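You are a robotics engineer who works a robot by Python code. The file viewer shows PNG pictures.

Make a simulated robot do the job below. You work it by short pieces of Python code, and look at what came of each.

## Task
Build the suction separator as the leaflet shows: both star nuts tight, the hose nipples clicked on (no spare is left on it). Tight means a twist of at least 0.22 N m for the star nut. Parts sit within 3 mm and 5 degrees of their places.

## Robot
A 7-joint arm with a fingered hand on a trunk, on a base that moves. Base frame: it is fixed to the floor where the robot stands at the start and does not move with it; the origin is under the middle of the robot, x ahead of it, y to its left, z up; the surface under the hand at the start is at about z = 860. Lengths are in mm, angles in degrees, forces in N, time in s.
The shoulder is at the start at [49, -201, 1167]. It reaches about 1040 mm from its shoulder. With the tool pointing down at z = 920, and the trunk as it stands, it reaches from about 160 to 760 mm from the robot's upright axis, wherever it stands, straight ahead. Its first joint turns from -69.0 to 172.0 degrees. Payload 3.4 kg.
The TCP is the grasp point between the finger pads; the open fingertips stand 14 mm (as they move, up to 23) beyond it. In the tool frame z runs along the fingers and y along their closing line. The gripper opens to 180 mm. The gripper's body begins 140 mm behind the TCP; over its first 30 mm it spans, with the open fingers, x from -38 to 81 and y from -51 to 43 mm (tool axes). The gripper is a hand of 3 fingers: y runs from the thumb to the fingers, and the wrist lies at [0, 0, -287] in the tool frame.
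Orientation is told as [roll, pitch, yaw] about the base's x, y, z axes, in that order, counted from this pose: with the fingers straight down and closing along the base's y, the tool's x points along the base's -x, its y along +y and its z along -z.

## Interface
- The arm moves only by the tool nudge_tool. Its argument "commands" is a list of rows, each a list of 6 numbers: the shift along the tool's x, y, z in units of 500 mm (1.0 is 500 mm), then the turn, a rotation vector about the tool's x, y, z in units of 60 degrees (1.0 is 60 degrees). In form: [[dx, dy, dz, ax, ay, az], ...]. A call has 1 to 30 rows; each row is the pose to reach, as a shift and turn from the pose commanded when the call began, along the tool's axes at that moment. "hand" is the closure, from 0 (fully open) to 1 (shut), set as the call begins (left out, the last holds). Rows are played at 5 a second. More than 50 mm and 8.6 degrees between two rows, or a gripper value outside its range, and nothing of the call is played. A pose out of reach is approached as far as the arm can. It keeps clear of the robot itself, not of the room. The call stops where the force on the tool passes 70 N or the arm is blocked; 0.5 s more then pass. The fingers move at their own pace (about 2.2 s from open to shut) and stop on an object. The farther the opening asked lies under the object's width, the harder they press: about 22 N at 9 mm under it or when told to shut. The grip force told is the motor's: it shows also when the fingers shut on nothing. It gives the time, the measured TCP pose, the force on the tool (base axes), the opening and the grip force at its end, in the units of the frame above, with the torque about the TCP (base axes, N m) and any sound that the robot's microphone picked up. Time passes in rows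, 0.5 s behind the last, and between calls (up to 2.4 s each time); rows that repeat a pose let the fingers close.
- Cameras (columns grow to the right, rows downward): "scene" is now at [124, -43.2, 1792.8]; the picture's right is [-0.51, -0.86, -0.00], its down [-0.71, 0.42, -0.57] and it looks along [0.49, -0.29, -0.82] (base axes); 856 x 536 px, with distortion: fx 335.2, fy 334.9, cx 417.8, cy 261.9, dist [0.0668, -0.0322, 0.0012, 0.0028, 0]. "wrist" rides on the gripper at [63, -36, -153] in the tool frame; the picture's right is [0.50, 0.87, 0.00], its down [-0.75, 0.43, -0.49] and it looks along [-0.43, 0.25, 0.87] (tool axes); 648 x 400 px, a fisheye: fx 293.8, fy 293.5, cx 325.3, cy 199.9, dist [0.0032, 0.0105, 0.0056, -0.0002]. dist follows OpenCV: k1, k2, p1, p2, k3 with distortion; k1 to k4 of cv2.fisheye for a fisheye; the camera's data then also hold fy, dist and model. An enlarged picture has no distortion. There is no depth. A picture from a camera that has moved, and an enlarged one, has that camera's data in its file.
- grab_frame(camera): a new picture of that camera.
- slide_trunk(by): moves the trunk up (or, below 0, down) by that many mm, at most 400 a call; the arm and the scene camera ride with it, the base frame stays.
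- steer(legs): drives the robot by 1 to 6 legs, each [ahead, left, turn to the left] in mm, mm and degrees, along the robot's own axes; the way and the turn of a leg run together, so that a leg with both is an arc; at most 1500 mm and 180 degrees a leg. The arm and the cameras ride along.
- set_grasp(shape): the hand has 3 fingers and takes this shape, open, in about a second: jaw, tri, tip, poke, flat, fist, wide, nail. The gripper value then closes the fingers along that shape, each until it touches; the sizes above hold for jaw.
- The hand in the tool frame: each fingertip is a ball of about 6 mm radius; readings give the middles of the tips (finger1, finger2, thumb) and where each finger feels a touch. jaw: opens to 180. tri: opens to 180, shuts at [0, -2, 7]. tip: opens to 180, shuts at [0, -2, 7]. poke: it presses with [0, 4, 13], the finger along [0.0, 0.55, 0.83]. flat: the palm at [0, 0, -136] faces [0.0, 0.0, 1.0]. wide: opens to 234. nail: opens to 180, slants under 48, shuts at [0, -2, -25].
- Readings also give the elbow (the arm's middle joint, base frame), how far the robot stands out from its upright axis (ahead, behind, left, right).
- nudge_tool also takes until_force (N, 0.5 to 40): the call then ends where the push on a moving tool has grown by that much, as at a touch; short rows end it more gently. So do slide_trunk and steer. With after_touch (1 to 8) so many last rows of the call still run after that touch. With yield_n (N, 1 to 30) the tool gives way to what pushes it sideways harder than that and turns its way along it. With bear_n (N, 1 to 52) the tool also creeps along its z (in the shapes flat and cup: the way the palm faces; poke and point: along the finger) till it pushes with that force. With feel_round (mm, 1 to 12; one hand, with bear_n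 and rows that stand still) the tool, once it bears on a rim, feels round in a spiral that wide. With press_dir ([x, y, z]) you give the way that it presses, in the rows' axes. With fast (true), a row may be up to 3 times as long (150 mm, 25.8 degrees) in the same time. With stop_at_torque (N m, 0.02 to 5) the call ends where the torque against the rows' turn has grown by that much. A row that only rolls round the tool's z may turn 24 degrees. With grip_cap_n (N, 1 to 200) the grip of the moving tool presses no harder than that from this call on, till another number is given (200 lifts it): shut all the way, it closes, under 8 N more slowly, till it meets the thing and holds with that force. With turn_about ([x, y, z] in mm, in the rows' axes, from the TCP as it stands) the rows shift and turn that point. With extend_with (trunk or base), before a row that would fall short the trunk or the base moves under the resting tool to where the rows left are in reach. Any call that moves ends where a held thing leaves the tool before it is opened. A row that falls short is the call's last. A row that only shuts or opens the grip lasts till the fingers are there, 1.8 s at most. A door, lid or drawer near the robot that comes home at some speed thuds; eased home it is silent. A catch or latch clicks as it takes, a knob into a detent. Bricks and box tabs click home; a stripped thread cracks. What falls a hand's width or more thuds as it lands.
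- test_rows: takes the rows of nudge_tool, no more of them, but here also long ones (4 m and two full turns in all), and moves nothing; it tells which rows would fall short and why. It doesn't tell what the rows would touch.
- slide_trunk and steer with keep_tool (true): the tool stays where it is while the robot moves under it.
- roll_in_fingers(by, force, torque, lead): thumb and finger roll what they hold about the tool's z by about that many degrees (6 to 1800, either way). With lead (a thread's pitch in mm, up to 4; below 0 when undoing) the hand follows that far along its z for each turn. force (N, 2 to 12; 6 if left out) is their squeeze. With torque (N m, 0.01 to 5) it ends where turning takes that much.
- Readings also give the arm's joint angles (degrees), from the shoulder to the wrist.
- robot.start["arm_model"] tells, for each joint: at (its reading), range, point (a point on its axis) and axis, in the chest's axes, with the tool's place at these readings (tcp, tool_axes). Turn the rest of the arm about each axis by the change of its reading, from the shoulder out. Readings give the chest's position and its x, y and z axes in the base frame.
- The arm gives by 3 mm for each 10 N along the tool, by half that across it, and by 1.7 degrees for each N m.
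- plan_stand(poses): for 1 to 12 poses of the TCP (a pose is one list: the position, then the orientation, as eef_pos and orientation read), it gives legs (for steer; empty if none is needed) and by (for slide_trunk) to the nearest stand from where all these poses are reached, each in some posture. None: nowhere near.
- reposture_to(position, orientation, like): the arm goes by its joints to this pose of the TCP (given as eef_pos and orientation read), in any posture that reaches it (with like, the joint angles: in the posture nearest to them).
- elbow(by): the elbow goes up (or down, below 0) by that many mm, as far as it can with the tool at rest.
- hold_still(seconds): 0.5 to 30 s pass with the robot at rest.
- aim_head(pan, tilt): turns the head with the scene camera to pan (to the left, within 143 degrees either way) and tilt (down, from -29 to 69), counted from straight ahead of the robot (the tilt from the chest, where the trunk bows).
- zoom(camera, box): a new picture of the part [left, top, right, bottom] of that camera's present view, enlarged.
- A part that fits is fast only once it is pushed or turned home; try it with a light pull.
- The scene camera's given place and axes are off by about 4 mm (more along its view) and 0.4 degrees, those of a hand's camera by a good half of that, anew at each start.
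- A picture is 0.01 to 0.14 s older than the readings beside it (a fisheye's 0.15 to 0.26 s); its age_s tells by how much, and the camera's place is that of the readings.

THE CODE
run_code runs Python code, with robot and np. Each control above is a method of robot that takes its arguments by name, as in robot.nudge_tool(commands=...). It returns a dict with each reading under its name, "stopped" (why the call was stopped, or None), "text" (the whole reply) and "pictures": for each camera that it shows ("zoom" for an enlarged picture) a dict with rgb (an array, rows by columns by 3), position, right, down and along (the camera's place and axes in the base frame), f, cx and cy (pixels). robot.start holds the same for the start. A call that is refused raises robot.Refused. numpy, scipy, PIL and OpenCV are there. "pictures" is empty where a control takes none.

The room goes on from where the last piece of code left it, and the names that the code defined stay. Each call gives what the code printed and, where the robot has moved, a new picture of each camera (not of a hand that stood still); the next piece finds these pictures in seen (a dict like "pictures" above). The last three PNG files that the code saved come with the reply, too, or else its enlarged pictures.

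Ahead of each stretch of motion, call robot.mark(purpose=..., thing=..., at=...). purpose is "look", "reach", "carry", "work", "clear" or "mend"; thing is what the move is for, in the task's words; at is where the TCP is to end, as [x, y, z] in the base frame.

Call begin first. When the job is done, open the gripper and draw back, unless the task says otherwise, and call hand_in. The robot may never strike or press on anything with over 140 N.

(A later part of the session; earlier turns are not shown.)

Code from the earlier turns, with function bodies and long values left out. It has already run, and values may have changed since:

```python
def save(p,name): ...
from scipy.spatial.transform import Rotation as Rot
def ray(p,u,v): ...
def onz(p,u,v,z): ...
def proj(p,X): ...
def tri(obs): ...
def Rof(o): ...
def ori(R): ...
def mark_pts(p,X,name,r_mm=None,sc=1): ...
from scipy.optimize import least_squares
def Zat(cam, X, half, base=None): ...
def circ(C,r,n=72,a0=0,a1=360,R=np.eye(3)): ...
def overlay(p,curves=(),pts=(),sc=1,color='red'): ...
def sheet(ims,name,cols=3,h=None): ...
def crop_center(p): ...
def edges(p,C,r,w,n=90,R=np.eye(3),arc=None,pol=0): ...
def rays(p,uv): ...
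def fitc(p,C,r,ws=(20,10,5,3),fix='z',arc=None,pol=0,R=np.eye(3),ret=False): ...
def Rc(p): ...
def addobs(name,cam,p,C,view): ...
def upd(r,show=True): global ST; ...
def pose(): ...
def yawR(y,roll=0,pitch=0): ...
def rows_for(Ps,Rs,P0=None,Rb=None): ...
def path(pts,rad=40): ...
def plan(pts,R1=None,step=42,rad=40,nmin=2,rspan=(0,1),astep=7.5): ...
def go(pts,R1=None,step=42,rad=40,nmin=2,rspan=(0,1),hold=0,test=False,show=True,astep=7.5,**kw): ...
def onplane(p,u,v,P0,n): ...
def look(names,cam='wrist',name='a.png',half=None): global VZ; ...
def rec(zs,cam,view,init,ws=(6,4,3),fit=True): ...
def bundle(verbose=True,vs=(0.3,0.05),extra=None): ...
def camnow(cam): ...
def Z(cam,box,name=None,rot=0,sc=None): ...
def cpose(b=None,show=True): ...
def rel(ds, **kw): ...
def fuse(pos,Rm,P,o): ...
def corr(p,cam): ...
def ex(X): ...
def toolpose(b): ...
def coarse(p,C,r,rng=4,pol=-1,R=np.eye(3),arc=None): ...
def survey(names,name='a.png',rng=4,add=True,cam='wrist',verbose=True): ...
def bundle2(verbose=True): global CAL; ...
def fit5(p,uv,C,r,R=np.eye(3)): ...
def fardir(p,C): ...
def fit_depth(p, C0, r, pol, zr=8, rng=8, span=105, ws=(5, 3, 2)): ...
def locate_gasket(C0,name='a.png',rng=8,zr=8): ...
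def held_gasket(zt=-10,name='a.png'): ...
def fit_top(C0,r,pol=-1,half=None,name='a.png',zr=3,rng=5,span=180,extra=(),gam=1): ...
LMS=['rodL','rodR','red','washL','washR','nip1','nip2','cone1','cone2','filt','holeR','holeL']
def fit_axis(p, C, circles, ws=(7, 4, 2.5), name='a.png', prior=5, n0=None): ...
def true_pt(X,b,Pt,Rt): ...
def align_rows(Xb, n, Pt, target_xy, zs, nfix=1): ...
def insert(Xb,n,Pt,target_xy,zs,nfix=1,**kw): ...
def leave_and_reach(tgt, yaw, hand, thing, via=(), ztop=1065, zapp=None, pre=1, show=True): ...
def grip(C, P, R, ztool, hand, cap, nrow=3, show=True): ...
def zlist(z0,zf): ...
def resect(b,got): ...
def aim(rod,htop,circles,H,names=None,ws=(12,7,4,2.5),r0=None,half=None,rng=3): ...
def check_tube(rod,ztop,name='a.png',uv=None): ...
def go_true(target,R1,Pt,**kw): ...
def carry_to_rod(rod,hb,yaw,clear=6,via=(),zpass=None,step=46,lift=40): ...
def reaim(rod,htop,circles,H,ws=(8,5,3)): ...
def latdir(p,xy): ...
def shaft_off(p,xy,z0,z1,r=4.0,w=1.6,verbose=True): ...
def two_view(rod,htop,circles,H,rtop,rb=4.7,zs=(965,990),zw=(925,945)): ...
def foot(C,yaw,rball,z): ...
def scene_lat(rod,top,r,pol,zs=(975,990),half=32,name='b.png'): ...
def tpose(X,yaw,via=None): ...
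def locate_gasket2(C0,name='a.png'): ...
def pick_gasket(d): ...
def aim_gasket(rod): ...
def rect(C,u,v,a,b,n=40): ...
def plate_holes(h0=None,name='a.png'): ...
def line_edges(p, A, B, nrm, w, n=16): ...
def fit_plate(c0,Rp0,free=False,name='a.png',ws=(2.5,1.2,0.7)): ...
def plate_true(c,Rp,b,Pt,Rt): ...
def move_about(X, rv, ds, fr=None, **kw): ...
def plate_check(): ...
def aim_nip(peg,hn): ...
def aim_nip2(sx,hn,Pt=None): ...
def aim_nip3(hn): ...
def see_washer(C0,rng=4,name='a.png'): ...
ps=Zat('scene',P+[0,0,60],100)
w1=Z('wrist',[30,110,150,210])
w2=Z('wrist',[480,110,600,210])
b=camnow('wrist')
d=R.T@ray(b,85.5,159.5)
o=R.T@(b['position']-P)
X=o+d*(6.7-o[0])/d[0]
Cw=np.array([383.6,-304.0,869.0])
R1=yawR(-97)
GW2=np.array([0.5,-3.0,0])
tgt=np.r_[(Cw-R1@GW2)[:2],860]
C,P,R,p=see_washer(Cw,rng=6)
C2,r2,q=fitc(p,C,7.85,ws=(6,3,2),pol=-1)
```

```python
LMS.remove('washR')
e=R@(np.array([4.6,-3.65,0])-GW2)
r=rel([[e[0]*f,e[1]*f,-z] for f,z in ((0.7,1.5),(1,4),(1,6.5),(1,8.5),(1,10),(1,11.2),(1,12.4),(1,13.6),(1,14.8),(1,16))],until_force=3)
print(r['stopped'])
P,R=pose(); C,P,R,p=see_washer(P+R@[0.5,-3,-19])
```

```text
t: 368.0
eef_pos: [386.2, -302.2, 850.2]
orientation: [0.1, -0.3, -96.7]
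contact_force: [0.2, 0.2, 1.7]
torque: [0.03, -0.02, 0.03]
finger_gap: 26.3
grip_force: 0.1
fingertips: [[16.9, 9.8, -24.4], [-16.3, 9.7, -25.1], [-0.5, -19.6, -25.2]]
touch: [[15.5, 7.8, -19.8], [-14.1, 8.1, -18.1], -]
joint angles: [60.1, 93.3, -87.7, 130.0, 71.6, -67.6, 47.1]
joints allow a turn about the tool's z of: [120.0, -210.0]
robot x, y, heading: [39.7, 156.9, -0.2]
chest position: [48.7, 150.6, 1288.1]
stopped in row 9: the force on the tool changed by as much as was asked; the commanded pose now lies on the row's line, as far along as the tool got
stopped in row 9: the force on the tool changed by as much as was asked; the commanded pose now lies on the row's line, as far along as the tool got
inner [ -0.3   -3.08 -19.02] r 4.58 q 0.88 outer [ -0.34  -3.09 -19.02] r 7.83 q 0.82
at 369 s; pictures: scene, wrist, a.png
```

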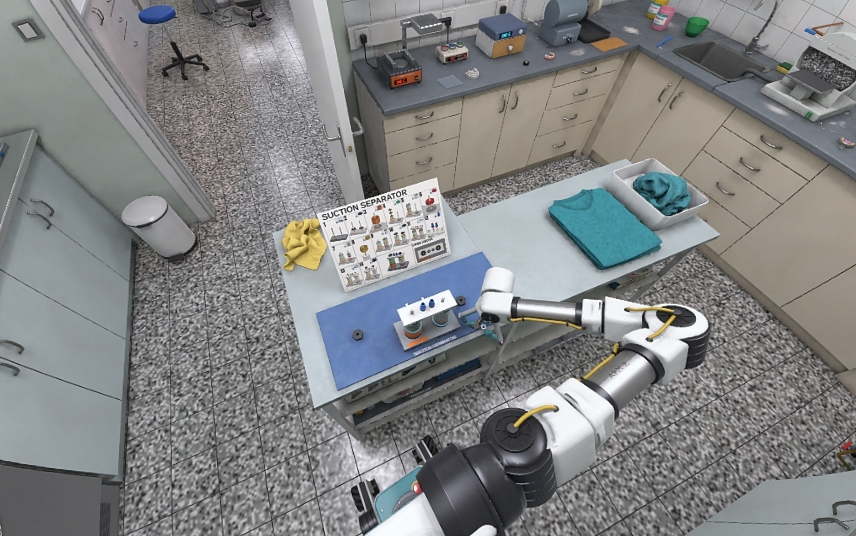

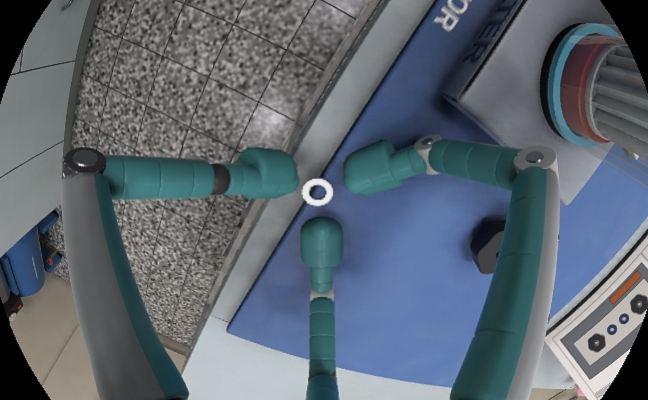

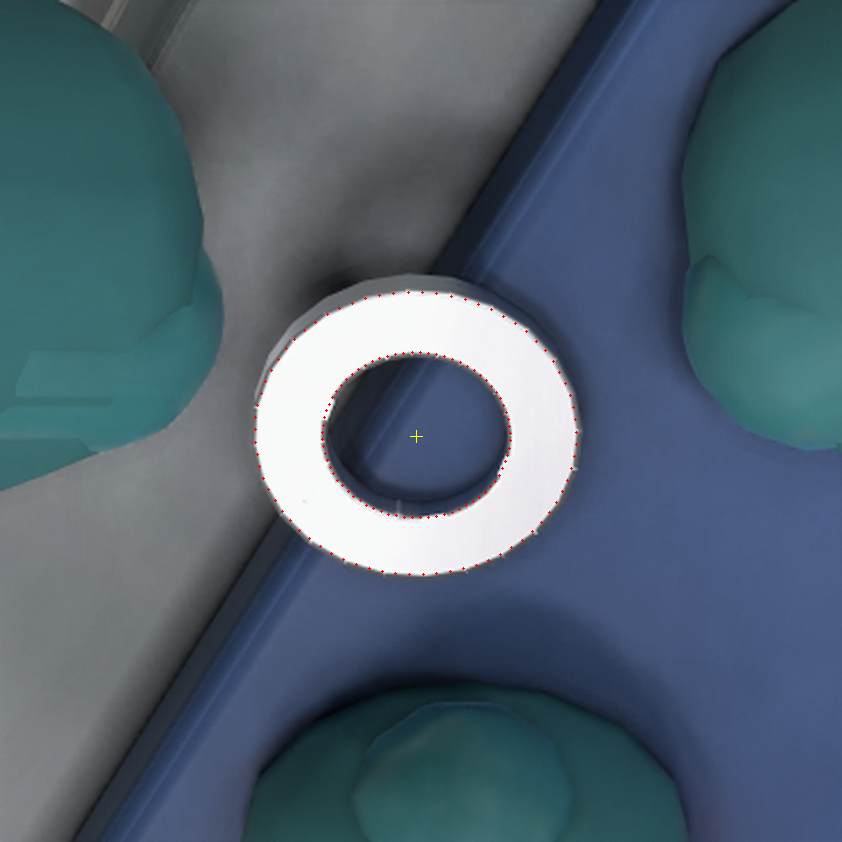

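```python
r=rel([[0,0,-0.3]]*6,hand=1.0,grip_cap_n=5,bear_n=2)
P,R=pose(); C,P,R,p=see_washer(P+R@[0.3,-2,-20])
save(Z('wrist',[270,140,380,250]),'b.png')
```

```text
t: 374.5
eef_pos: [385.9, -301.8, 850.2]
orientation: [0.1, -0.3, -96.7]
contact_force: [1.1, 1.2, 1.1]
mean force: [-0.19, -0.2, 1.68]
torque: [-0.02, -0.02, -0.01]
finger_gap: 0.0
grip_force: 4.7
fingertips: [[4.1, 2.7, -26.2], [-4.0, 3.0, -25.8], [-0.2, -2.7, -27.0]]
joint angles: [60.0, 93.3, -87.7, 130.1, 71.6, -67.7, 47.2]
joints allow a turn about the tool's z of: [120.0, -210.0]
robot x, y, heading: [39.7, 156.9, -0.2]
chest position: [48.9, 150.5, 1288.1]
inner [ -0.42  -3.15 -20.01] r 4.14 q 0.76 outer [ -0.73  -3.07 -20.01] r 8.11 q 0.83
at 375 s; pictures: scene, wrist, a.png, b.png
```

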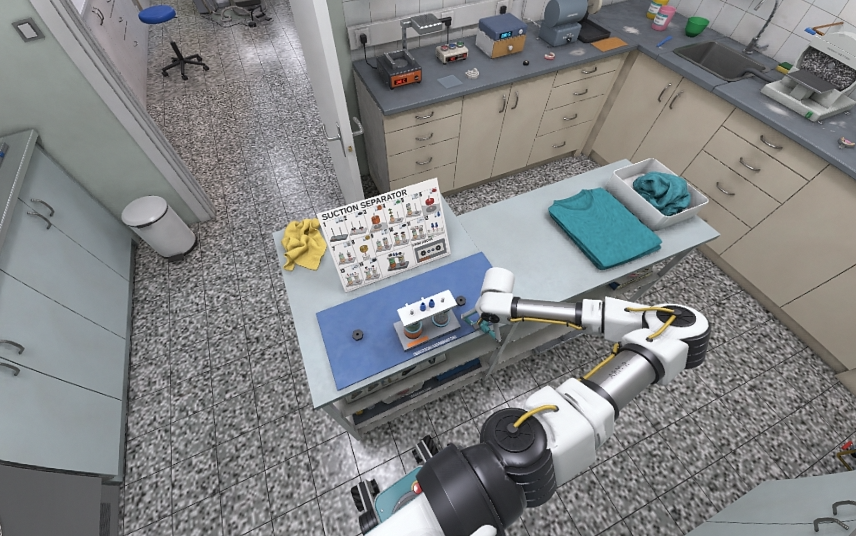

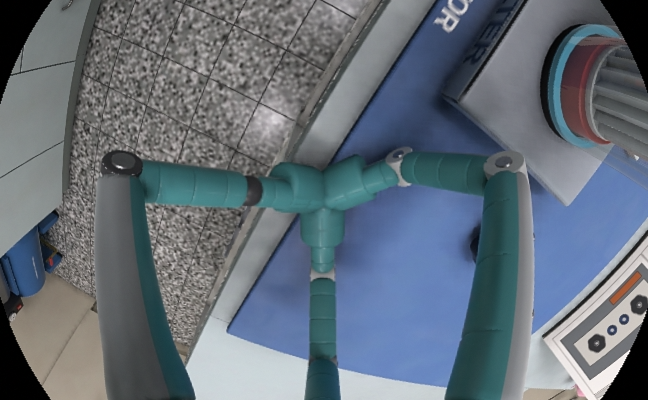

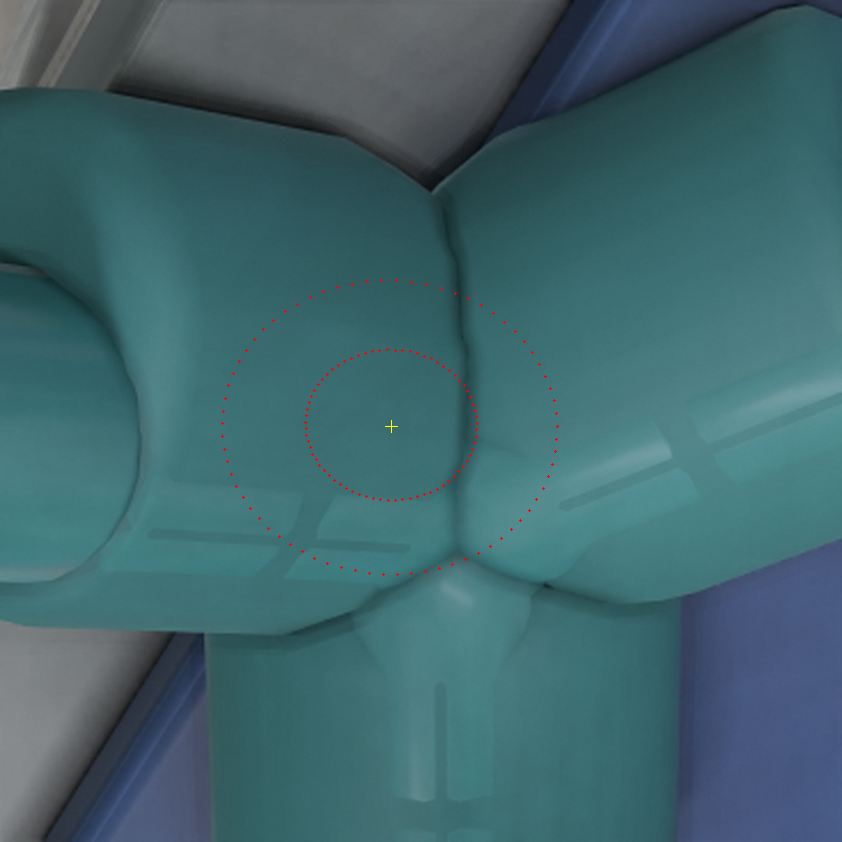

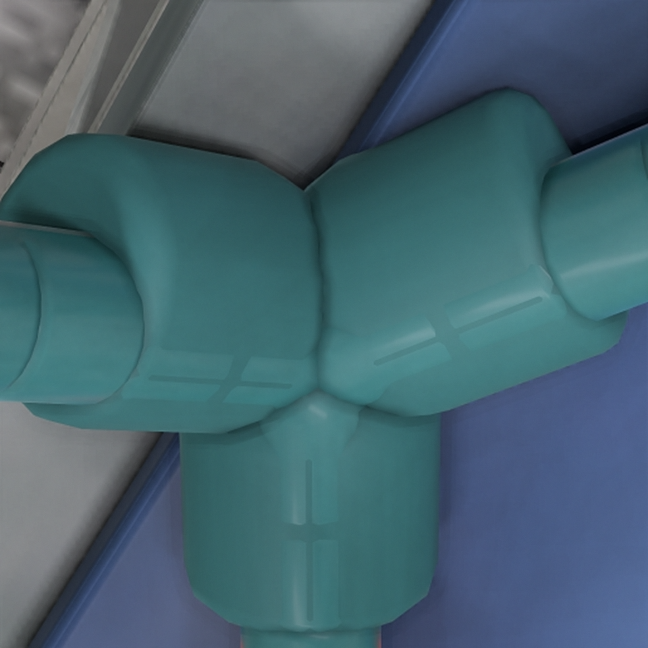

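```python
ps=Zat('scene',Cw,25); save(ps,'c.png')
robot.mark(purpose='mend',thing='washer',at=[386,-302,857])
r=rel([[0,0,2.5],[0,0,6]],show=False)
r=rel([[0,0,0]]*2,hand=0.865)
P,R=pose(); C,P,R,p=see_washer(np.r_[(P+R@[0,-3,0])[:2],868.8],rng=6)
```

```text
t: 377.1
eef_pos: [385.5, -301.8, 856.3]
orientation: [0.1, -0.3, -96.7]
contact_force: [-0.1, -1.4, 0.9]
mean force: [0.07, 0.03, 0.12]
torque: [-0.01, 0.0, 0.02]
finger_gap: 25.3
grip_force: 0.1
fingertips: [[17.2, 9.7, -25.1], [-16.5, 9.1, -24.9], [-0.1, -19.3, -25.3]]
touch: [-, -, [-1.0, -20.2, -19.4]]
joint angles: [60.4, 93.7, -87.1, 130.6, 72.1, -68.3, 47.1]
joints allow a turn about the tool's z of: [120.0, -210.0]
robot x, y, heading: [39.7, 156.9, -0.2]
chest position: [48.9, 150.3, 1288.1]
inner [  0.66  -7.3  -12.55] r 4.51 q 0.54 outer [  0.74  -7.43 -12.55] r 7.94 q 0.67
at 377 s; pictures: scene, wrist, c.png, a.png
```

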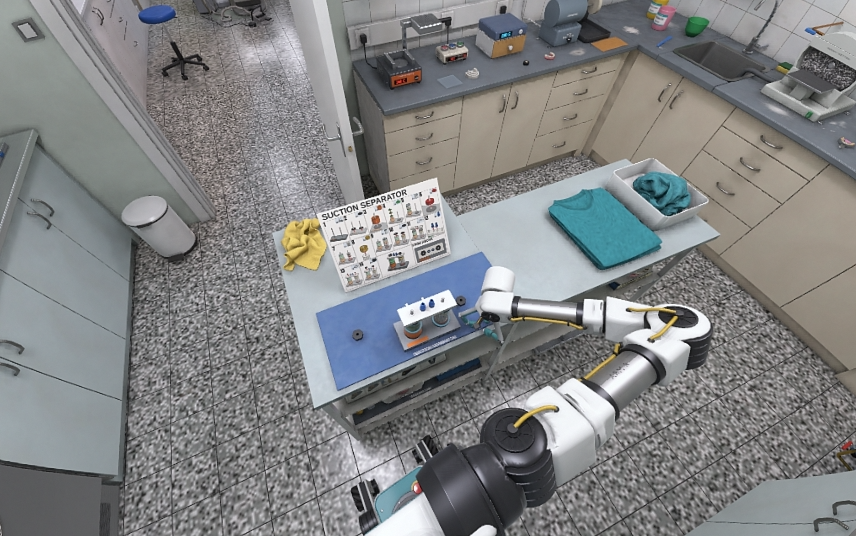

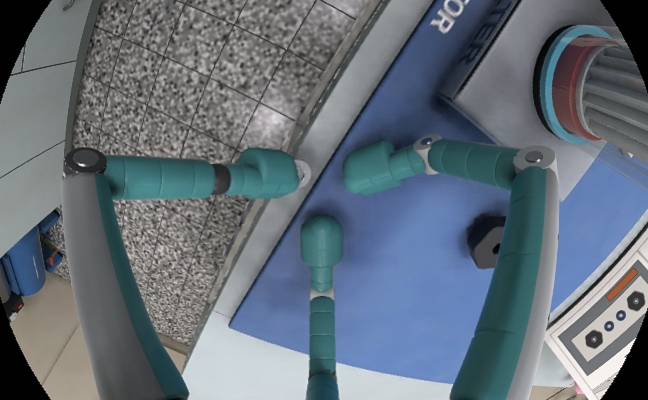

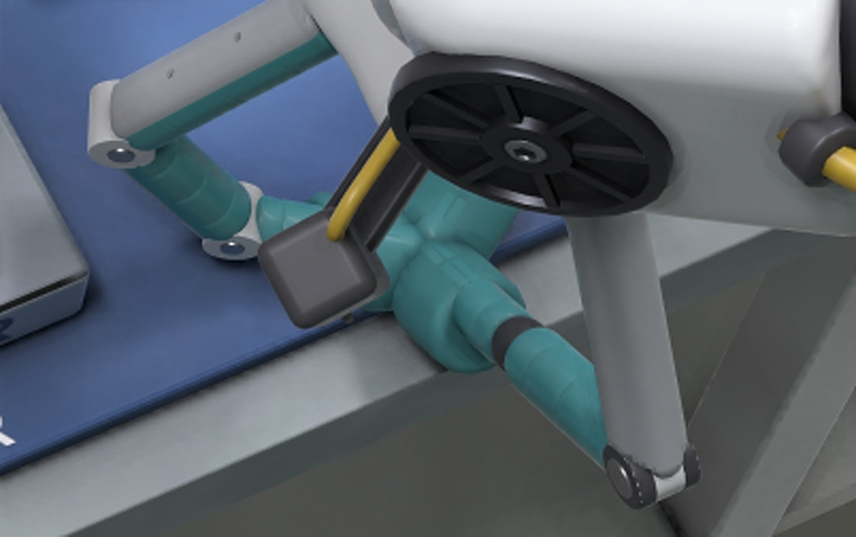

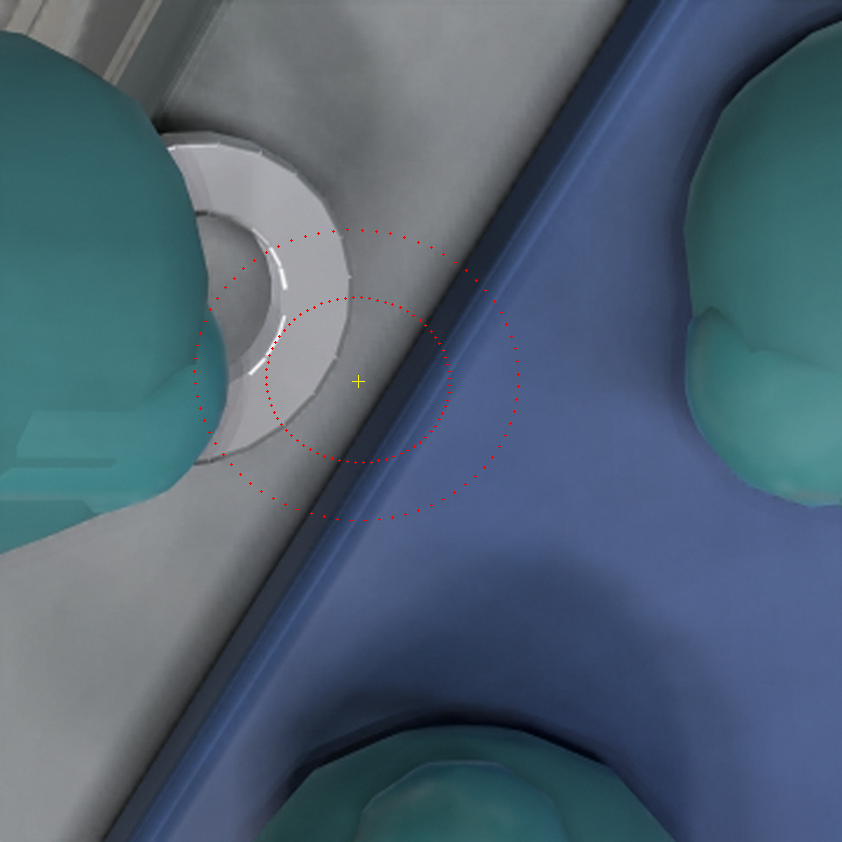

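```python
b=camnow('wrist'); P,R=toolpose(b)
pts_o=np.array([(175,148),(210,143),(262,153),(303,180),(335,222),(349,275),(345,330),(318,392),(280,432),(230,458)])/1.3
pts_i=np.array([(205,211),(235,216),(262,236),(280,262),(286,295),(279,335),(252,374)])/1.3
o=p['position']; do=np.array([ray(p,*q) for q in pts_o]); di=np.array([ray(p,*q) for q in pts_i])
def res(x):
    c=P+R@x[:3]; n=Rot.from_rotvec(np.radians([x[3],x[4],0])).as_matrix()[:,2]; out=[]
    for d,r_ in ((do,7.85),(di,4.6)):
        out+=list(np.linalg.norm(o+d*(((c-o)@n)/(d@n))[:,None]-c,axis=1)-r_)
    return out
for x0 in ([0,-16,-19,0,0],[0,-16,-19,30,0],[0,-16,-19,-30,0],[0,-16,-19,0,30],[0,-16,-19,0,-30]):
    s=least_squares(res,x0); print(np.round(s.x,1),round(s.cost,3),P+R@s.x[:3])
ps=Zat('scene',P+R@[0,-16,-18],20); save(ps,'b.png')
pw=Zat('wrist',P+R@[0,-16,-18],25); save(pw,'c.png')
```

```text
[  2.2 -16.6 -16.7 -17.4  20.5] 0.014 [ 369.33 -297.76  872.96]
[  2.2 -16.6 -16.7 -17.4  20.5] 0.014 [ 369.33 -297.76  872.96]
[  0.9 -16.2 -13.6 -25.4 -31.9] 0.008 [ 369.56 -299.03  869.83]
[  2.2 -16.6 -16.7 -17.4  20.5] 0.014 [ 369.33 -297.76  872.96]
[  0.9 -16.2 -13.6 -25.4 -31.9] 0.008 [ 369.56 -299.03  869.83]
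at 377 s; pictures: b.png, c.png
```

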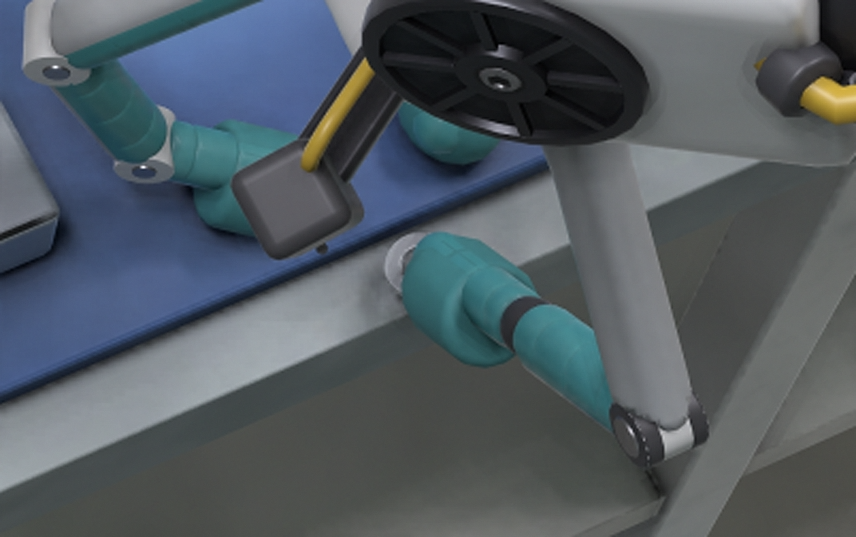

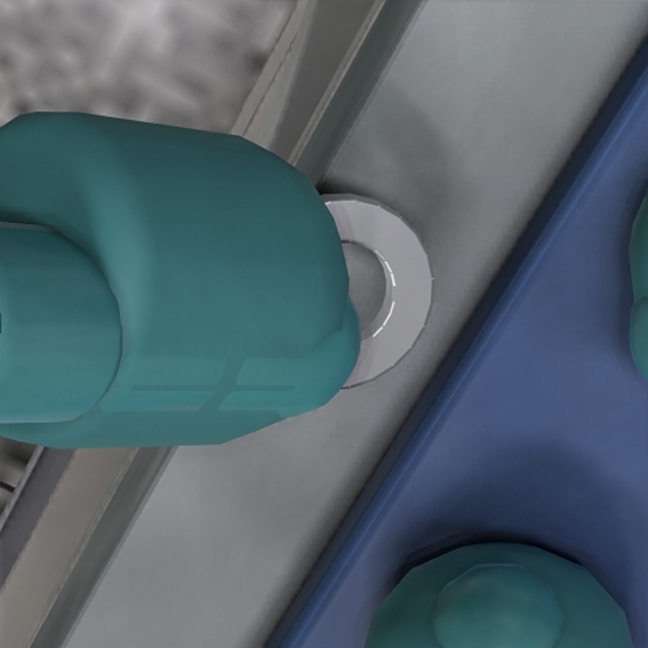

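```python
robot.mark(purpose='mend',thing='washer',at=[425,-335,858])
r=rel([[1,0,2],[5,-2,4],[13,-7,4],[23,-15,4],[32,-24,4],[38,-30,3],[40,-33,2],[40,-33,2]])
P,R=pose(); p=Zat('wrist',P+R@[0,-10,-18],22); save(p,'a.png')
ps=Zat('scene',P+R@[0,-16,-18],20); save(ps,'b.png')
```

```text
t: 379.0
eef_pos: [425.7, -336.5, 856.7]
orientation: [0.0, -0.2, -96.7]
contact_force: [-0.3, 0.5, 0.0]
torque: [-0.03, -0.01, 0.0]
finger_gap: 24.7
grip_force: 0.0
fingertips: [[17.2, 9.7, -25.1], [-16.5, 9.1, -24.9], [-0.7, -18.7, -25.2]]
joint angles: [61.5, 90.1, -84.3, 121.4, 76.6, -70.1, 40.4]
joints allow a turn about the tool's z of: [130.0, -210.0]
robot x, y, heading: [39.7, 156.9, -0.2]
chest position: [49.3, 150.2, 1288.1]
at 379 s; pictures: scene, wrist, a.png, b.png
```

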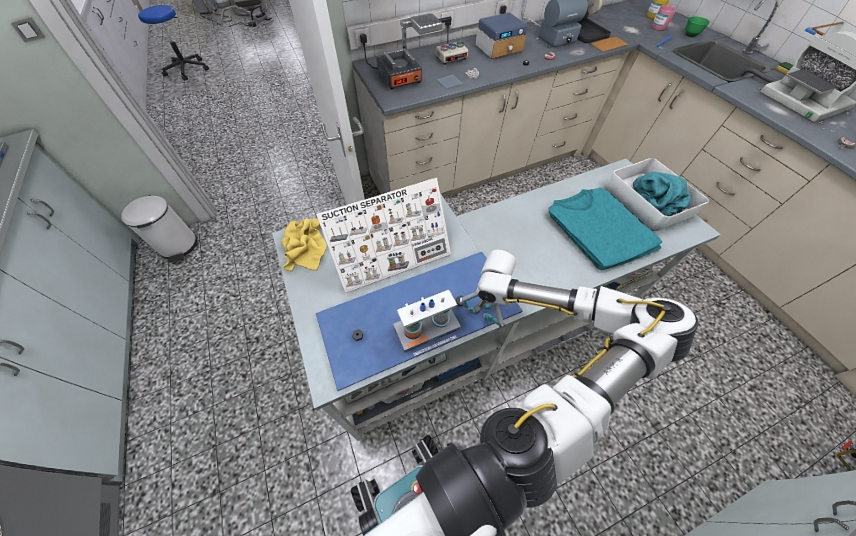

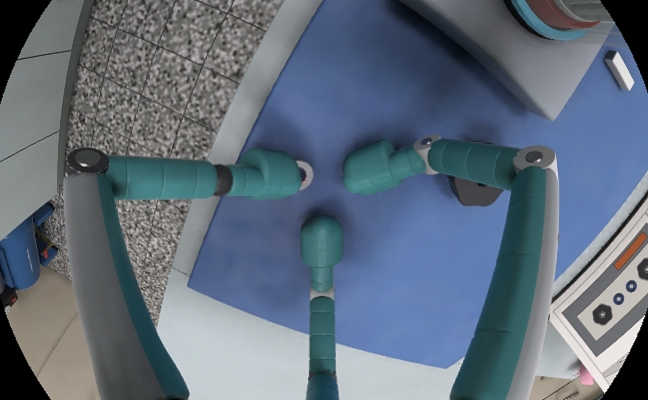

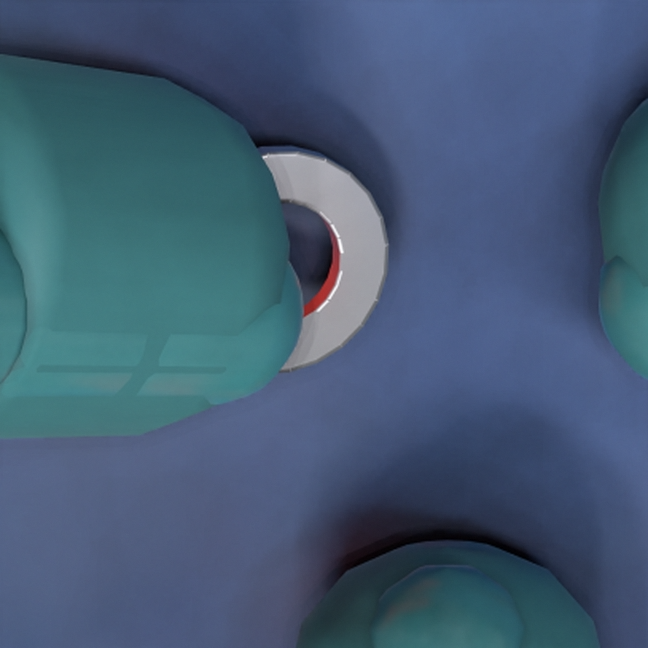

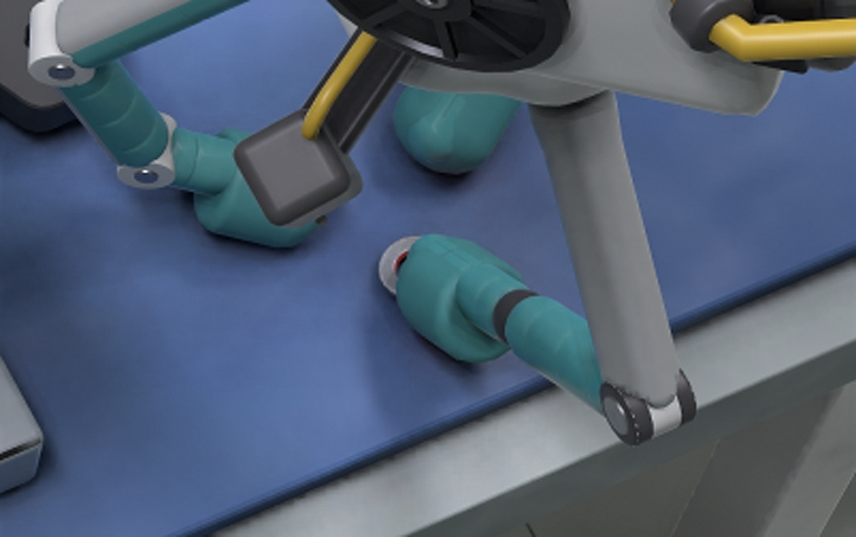

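```python
r=rel([[0,0,-z] for z in (2,4,5.5,7,8.2)],until_force=7)
P,R=pose(); p=Zat('wrist',P+R@[0,-10,-18],22); save(p,'a.png')
```

```text
t: 380.5
eef_pos: [425.1, -333.6, 850.2]
orientation: [0.1, -0.3, -96.7]
contact_force: [-0.1, -1.6, 3.1]
torque: [0.04, 0.03, -0.04]
finger_gap: 24.6
grip_force: 0.1
fingertips: [[17.2, 9.7, -25.1], [-16.5, 9.1, -24.9], [-0.7, -18.7, -25.2]]
touch: [-, -, [-1.3, -18.8, -19.7]]
joint angles: [60.9, 89.8, -84.7, 121.1, 76.0, -69.2, 40.6]
joints allow a turn about the tool's z of: [130.0, -210.0]
robot x, y, heading: [39.7, 156.9, -0.2]
chest position: [48.9, 150.3, 1288.1]
at 382 s; pictures: scene, wrist, a.png
```

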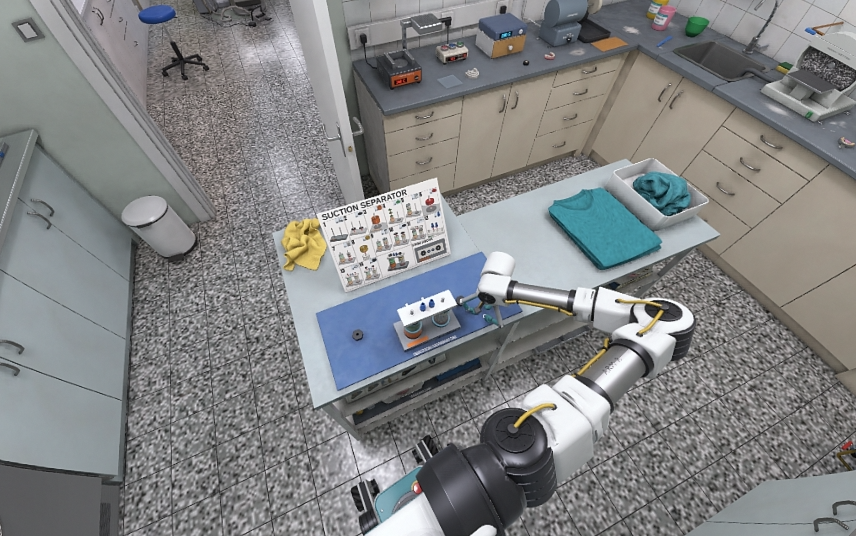

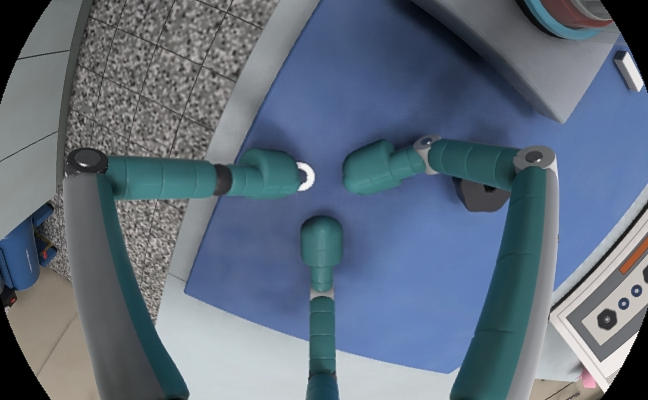

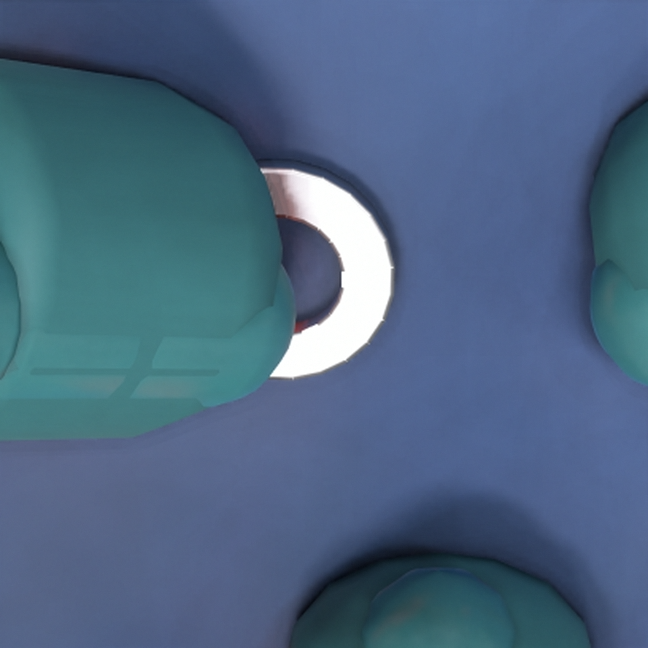

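```python
P,R=pose(); u=-R[:,1].copy(); u[2]=0
r=rel([u*s+[0,0,z] for s,z in ((1.5,0.2),(3.5,0.3),(6,0.4),(8,0.5),(8,0.5))])
P,R=pose(); p=Zat('wrist',P+R@[0,-10,-18],22); save(p,'a.png')
```

```text
t: 386.0
eef_pos: [416.2, -333.1, 850.9]
orientation: [0.0, -0.3, -96.7]
contact_force: [1.2, 0.6, 1.9]
torque: [0.0, 0.06, -0.02]
finger_gap: 24.6
grip_force: 0.0
fingertips: [[17.2, 9.7, -25.1], [-16.5, 9.1, -24.9], [-0.7, -18.7, -25.2]]
touch: [-, -, [1.0, -17.8, -18.1]]
joint angles: [60.5, 90.8, -84.9, 122.3, 75.6, -68.8, 41.0]
joints allow a turn about the tool's z of: [130.0, -210.0]
robot x, y, heading: [39.7, 156.9, -0.2]
chest position: [49.1, 150.5, 1288.1]
at 387 s; pictures: scene, wrist, a.png
```

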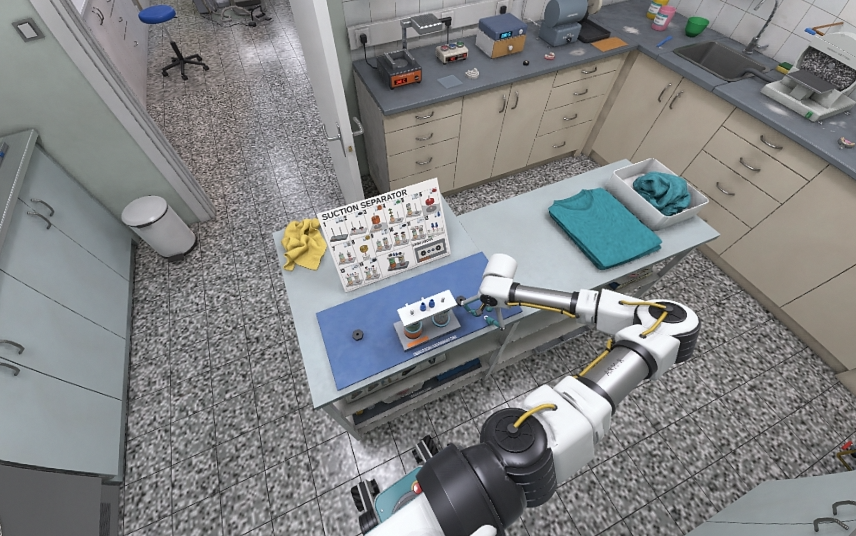

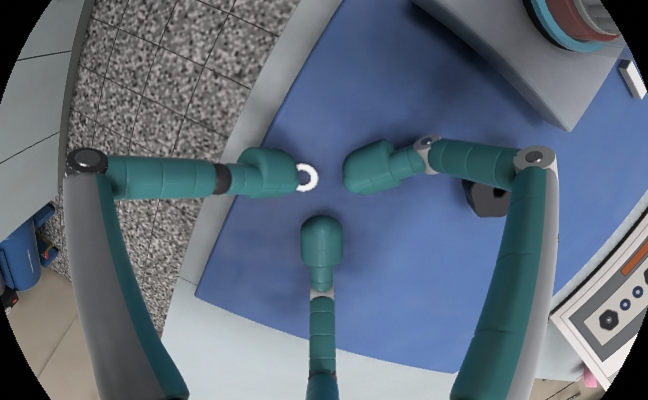

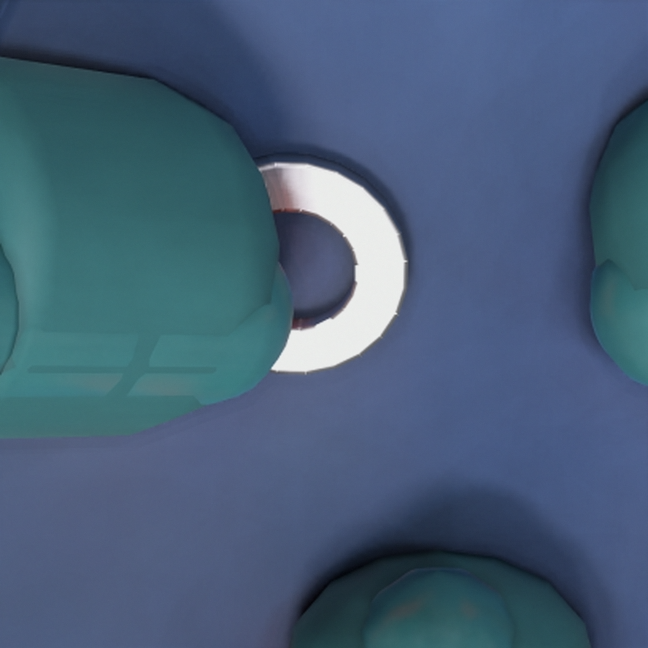

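```python
r=rel([[0,0,2.5],[0,0,5.5],[0,0,5.5]])
P,R=pose(); p=Zat('wrist',P+R@[0,-10,-15],22); save(p,'a.png')
```

```text
t: 391.2
eef_pos: [417.5, -335.3, 853.8]
orientation: [0.1, -0.3, -96.7]
contact_force: [0.2, -0.6, 0.2]
torque: [0.02, 0.02, 0.03]
finger_gap: 24.6
grip_force: 0.1
fingertips: [[17.2, 9.7, -25.1], [-16.5, 9.1, -24.9], [-0.3, -18.8, -24.2]]
joint angles: [60.6, 91.1, -84.5, 122.6, 76.0, -69.2, 40.9]
joints allow a turn about the tool's z of: [130.0, -210.0]
robot x, y, heading: [39.7, 156.9, -0.2]
chest position: [49.1, 150.3, 1288.1]
at 391 s; pictures: scene, wrist, a.png
```

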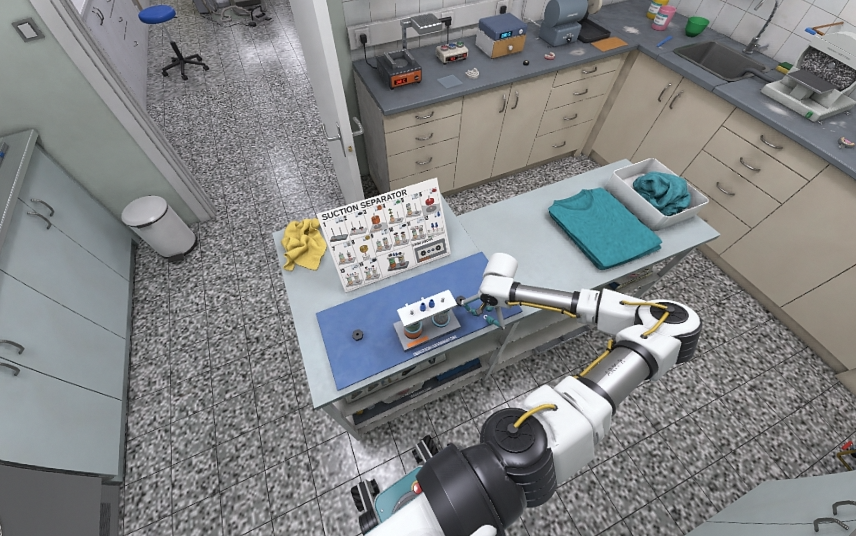

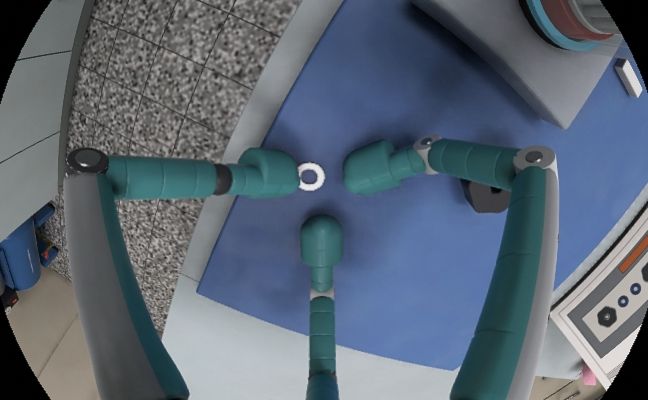

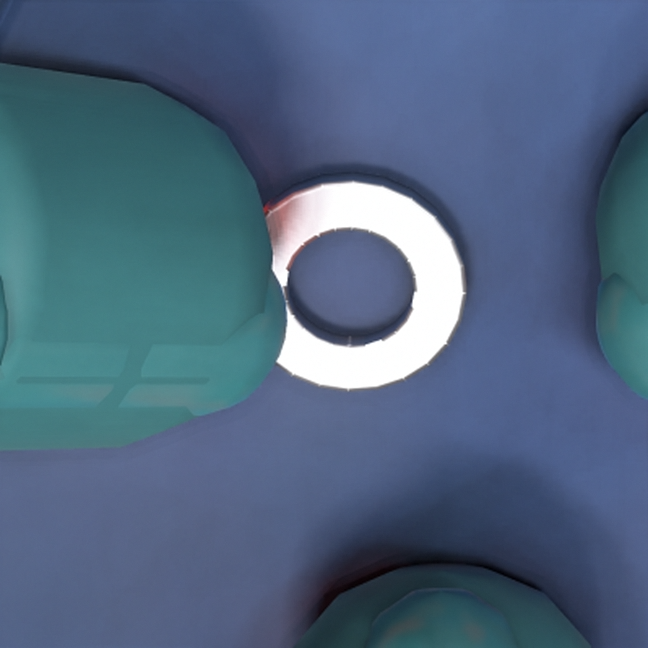

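```python
P,R=pose(); C,P,R,p=see_washer(np.r_[(P+R@[1,-8,0])[:2],869.0],rng=6)
t=R.T@(C-P); e=R@(np.r_[t[:2],0]-np.array([0.4,-1.9,0]))
robot.mark(purpose='reach',thing='washer',at=list(map(float,P+e-[0,0,4.5])))
r=rel([[e[0]*f,e[1]*f,-z] for f,z in ((0.6,0),(1,0.5),(1,1.8),(1,3),(1,4.2),(1,5.4),(1,6.6),(1,7.8),(1,9))],until_force=3)
print(r['stopped'])
P,R=pose(); C,P,R,p=see_washer(P+R@[0.5,-2,-19])
```

```text
inner [  3.67 -10.33 -15.18] r 4.52 q 0.88 outer [  3.65 -10.36 -15.18] r 7.81 q 0.91
t: 393.4
eef_pos: [409.4, -329.8, 849.9]
orientation: [0.1, -0.3, -96.7]
contact_force: [-0.2, 0.7, 1.1]
torque: [-0.03, 0.02, -0.01]
finger_gap: 24.7
grip_force: 0.0
fingertips: [[17.2, 9.7, -25.1], [-16.5, 9.1, -24.9], [0.8, -17.7, -24.3]]
touch: [-, -, [1.0, -17.7, -17.5]]
joint angles: [59.8, 91.7, -84.9, 123.9, 75.0, -68.3, 41.9]
joints allow a turn about the tool's z of: [130.0, -210.0]
robot x, y, heading: [39.6, 156.9, -0.2]
chest position: [48.8, 150.5, 1288.1]
stopped in row 8: the force on the tool changed by as much as was asked; the commanded pose now lies on the row's line, as far along as the tool got
stopped in row 8: the force on the tool changed by as much as was asked; the commanded pose now lies on the row's line, as far along as the tool got
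inner [ -0.2   -3.22 -18.77] r 4.54 q 0.95 outer [ -0.24  -3.23 -18.77] r 7.77 q 0.86
at 395 s; pictures: scene, wrist, a.png
```

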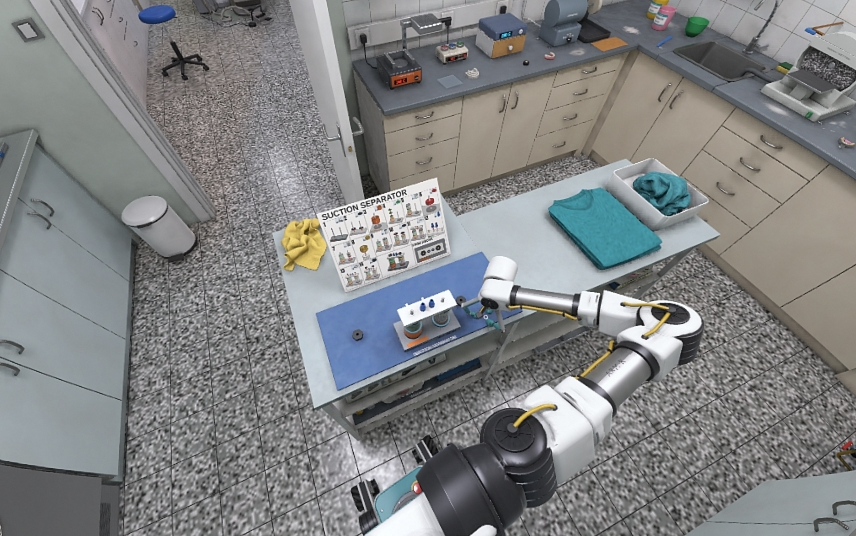

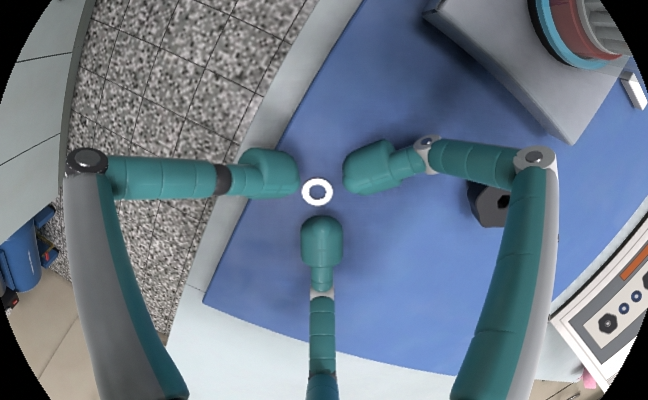

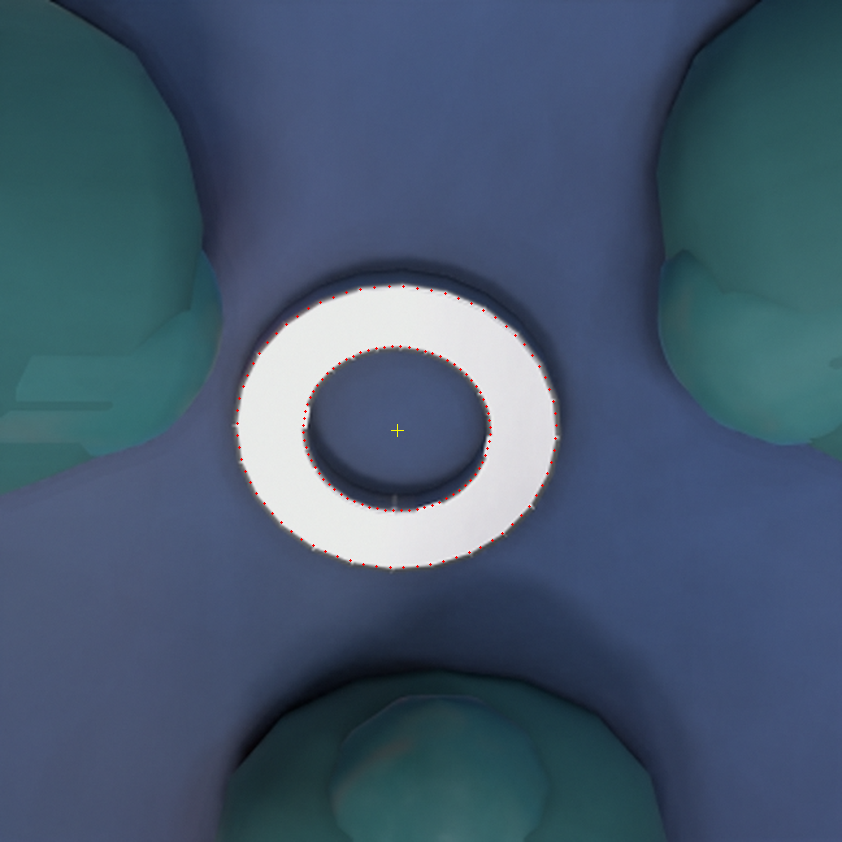

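```python
e=R@np.array([-0.4,-1.0,0])+[0,0,-1.1]
r=rel([e]*6,hand=1.0,grip_cap_n=5,bear_n=3.5)
P,R=pose(); C,P,R,p=see_washer(P+R@[0.3,-2,-20])
if 6<r['finger_gap']<13:
    robot.mark(purpose='carry',thing='washer',at=[469,-190.4,1001])
    r=rel([[0,0,z] for z in (3,8,16,24,32,32)])
    P,R=pose(); C,P,R,p=see_washer(P+R@[0.3,-2,-20],name='b.png')
```

```text
t: 397.0
eef_pos: [409.6, -330.0, 850.6]
orientation: [0.1, -0.3, -96.7]
contact_force: [-1.6, -0.2, 2.4]
mean force: [-1.87, 0.09, 3.55]
torque: [0.0, -0.01, -0.03]
finger_gap: 1.1
grip_force: 4.9
fingertips: [[7.2, 4.6, -24.0], [-6.0, 4.1, -24.1], [-0.4, -5.9, -24.8]]
touch: [-, -, [0.2, -4.8, -18.1]]
joint angles: [59.7, 91.7, -84.9, 124.0, 74.9, -68.2, 41.9]
joints allow a turn about the tool's z of: [130.0, -210.0]
robot x, y, heading: [39.6, 156.9, -0.2]
chest position: [48.7, 150.7, 1288.1]
inner [  3.21  -5.36 -19.87] r 4.55 q 0.58 outer [  2.21  -7.14 -19.87] r 7.96 q 1.00
at 397 s; pictures: scene, wrist, a.png
```

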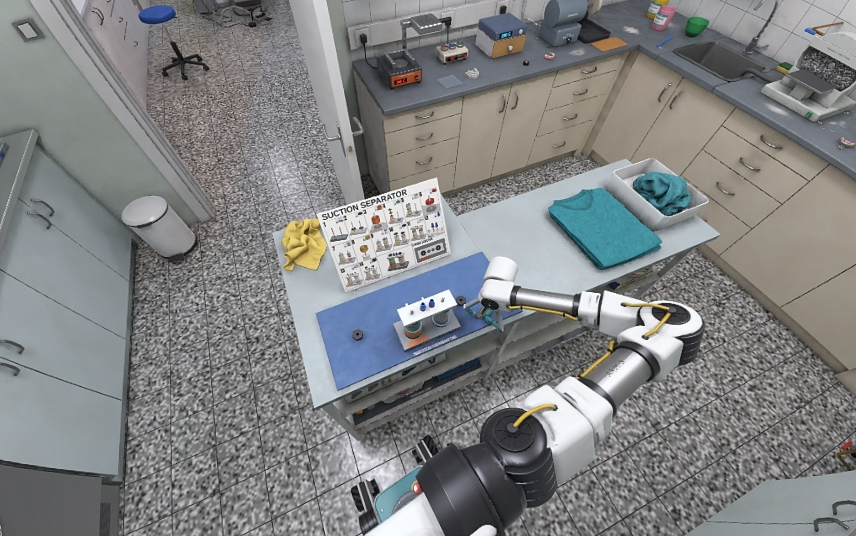

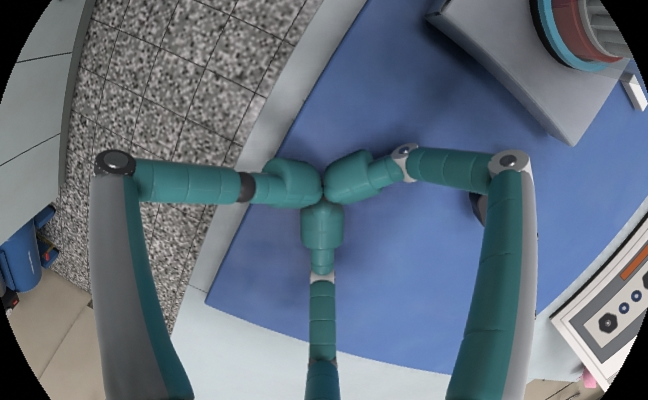

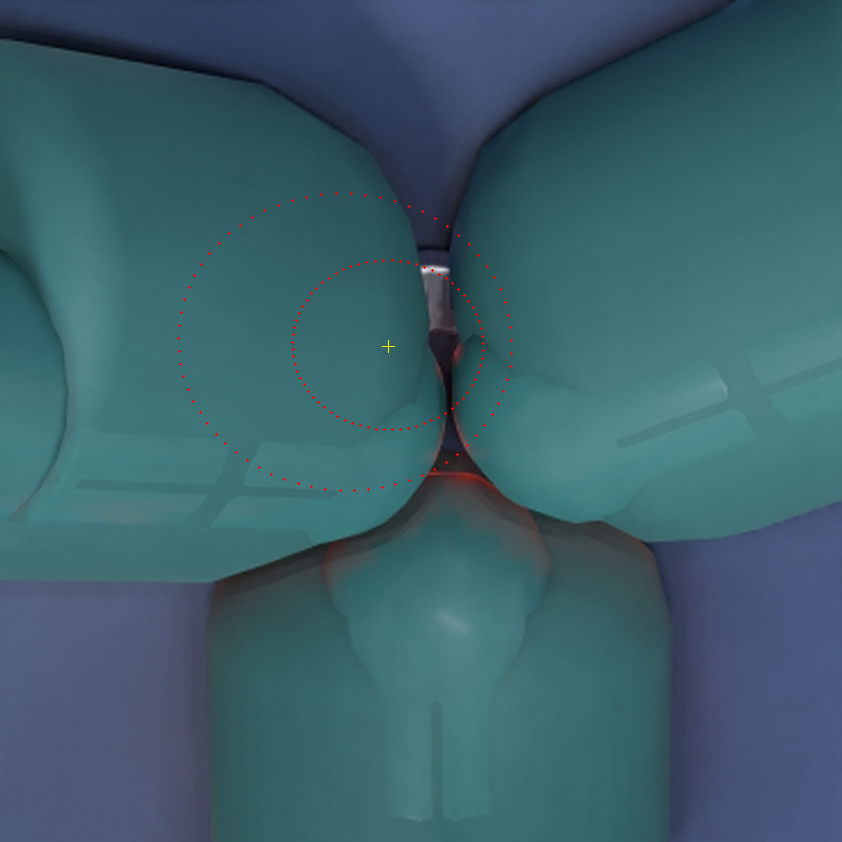

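```python
robot.mark(purpose='mend',thing='washer',at=[409.6,-330,854.5])
r=rel([[0,0,2.5],[0,0,5]],show=False)
r=rel([[0,0,0]]*2,hand=0.855)
P,R=pose(); C,P,R,p=see_washer(np.r_[(P+R@[0,-3,0])[:2],869.0],rng=7)
```

```text
t: 399.5
eef_pos: [409.0, -331.6, 855.5]
orientation: [0.1, -0.3, -96.7]
contact_force: [-0.4, 0.1, 0.5]
mean force: [0.13, -0.17, 0.05]
torque: [-0.02, 0.01, 0.0]
finger_gap: 26.3
grip_force: 0.1
fingertips: [[16.8, 10.1, -24.7], [-18.3, 9.0, -24.0], [0.0, -18.5, -23.9]]
touch: [-, [-18.8, 11.1, -19.8], -]
joint angles: [60.0, 92.0, -84.4, 124.2, 75.4, -68.8, 41.8]
joints allow a turn about the tool's z of: [130.0, -210.0]
robot x, y, heading: [39.7, 156.9, -0.2]
chest position: [49.1, 150.2, 1288.1]
inner [ -4.79  -3.63 -13.45] r 6.33 q 0.67 outer [ -4.78  -3.64 -13.45] r 7.95 q 1.00
at 400 s; pictures: scene, wrist, a.png
```

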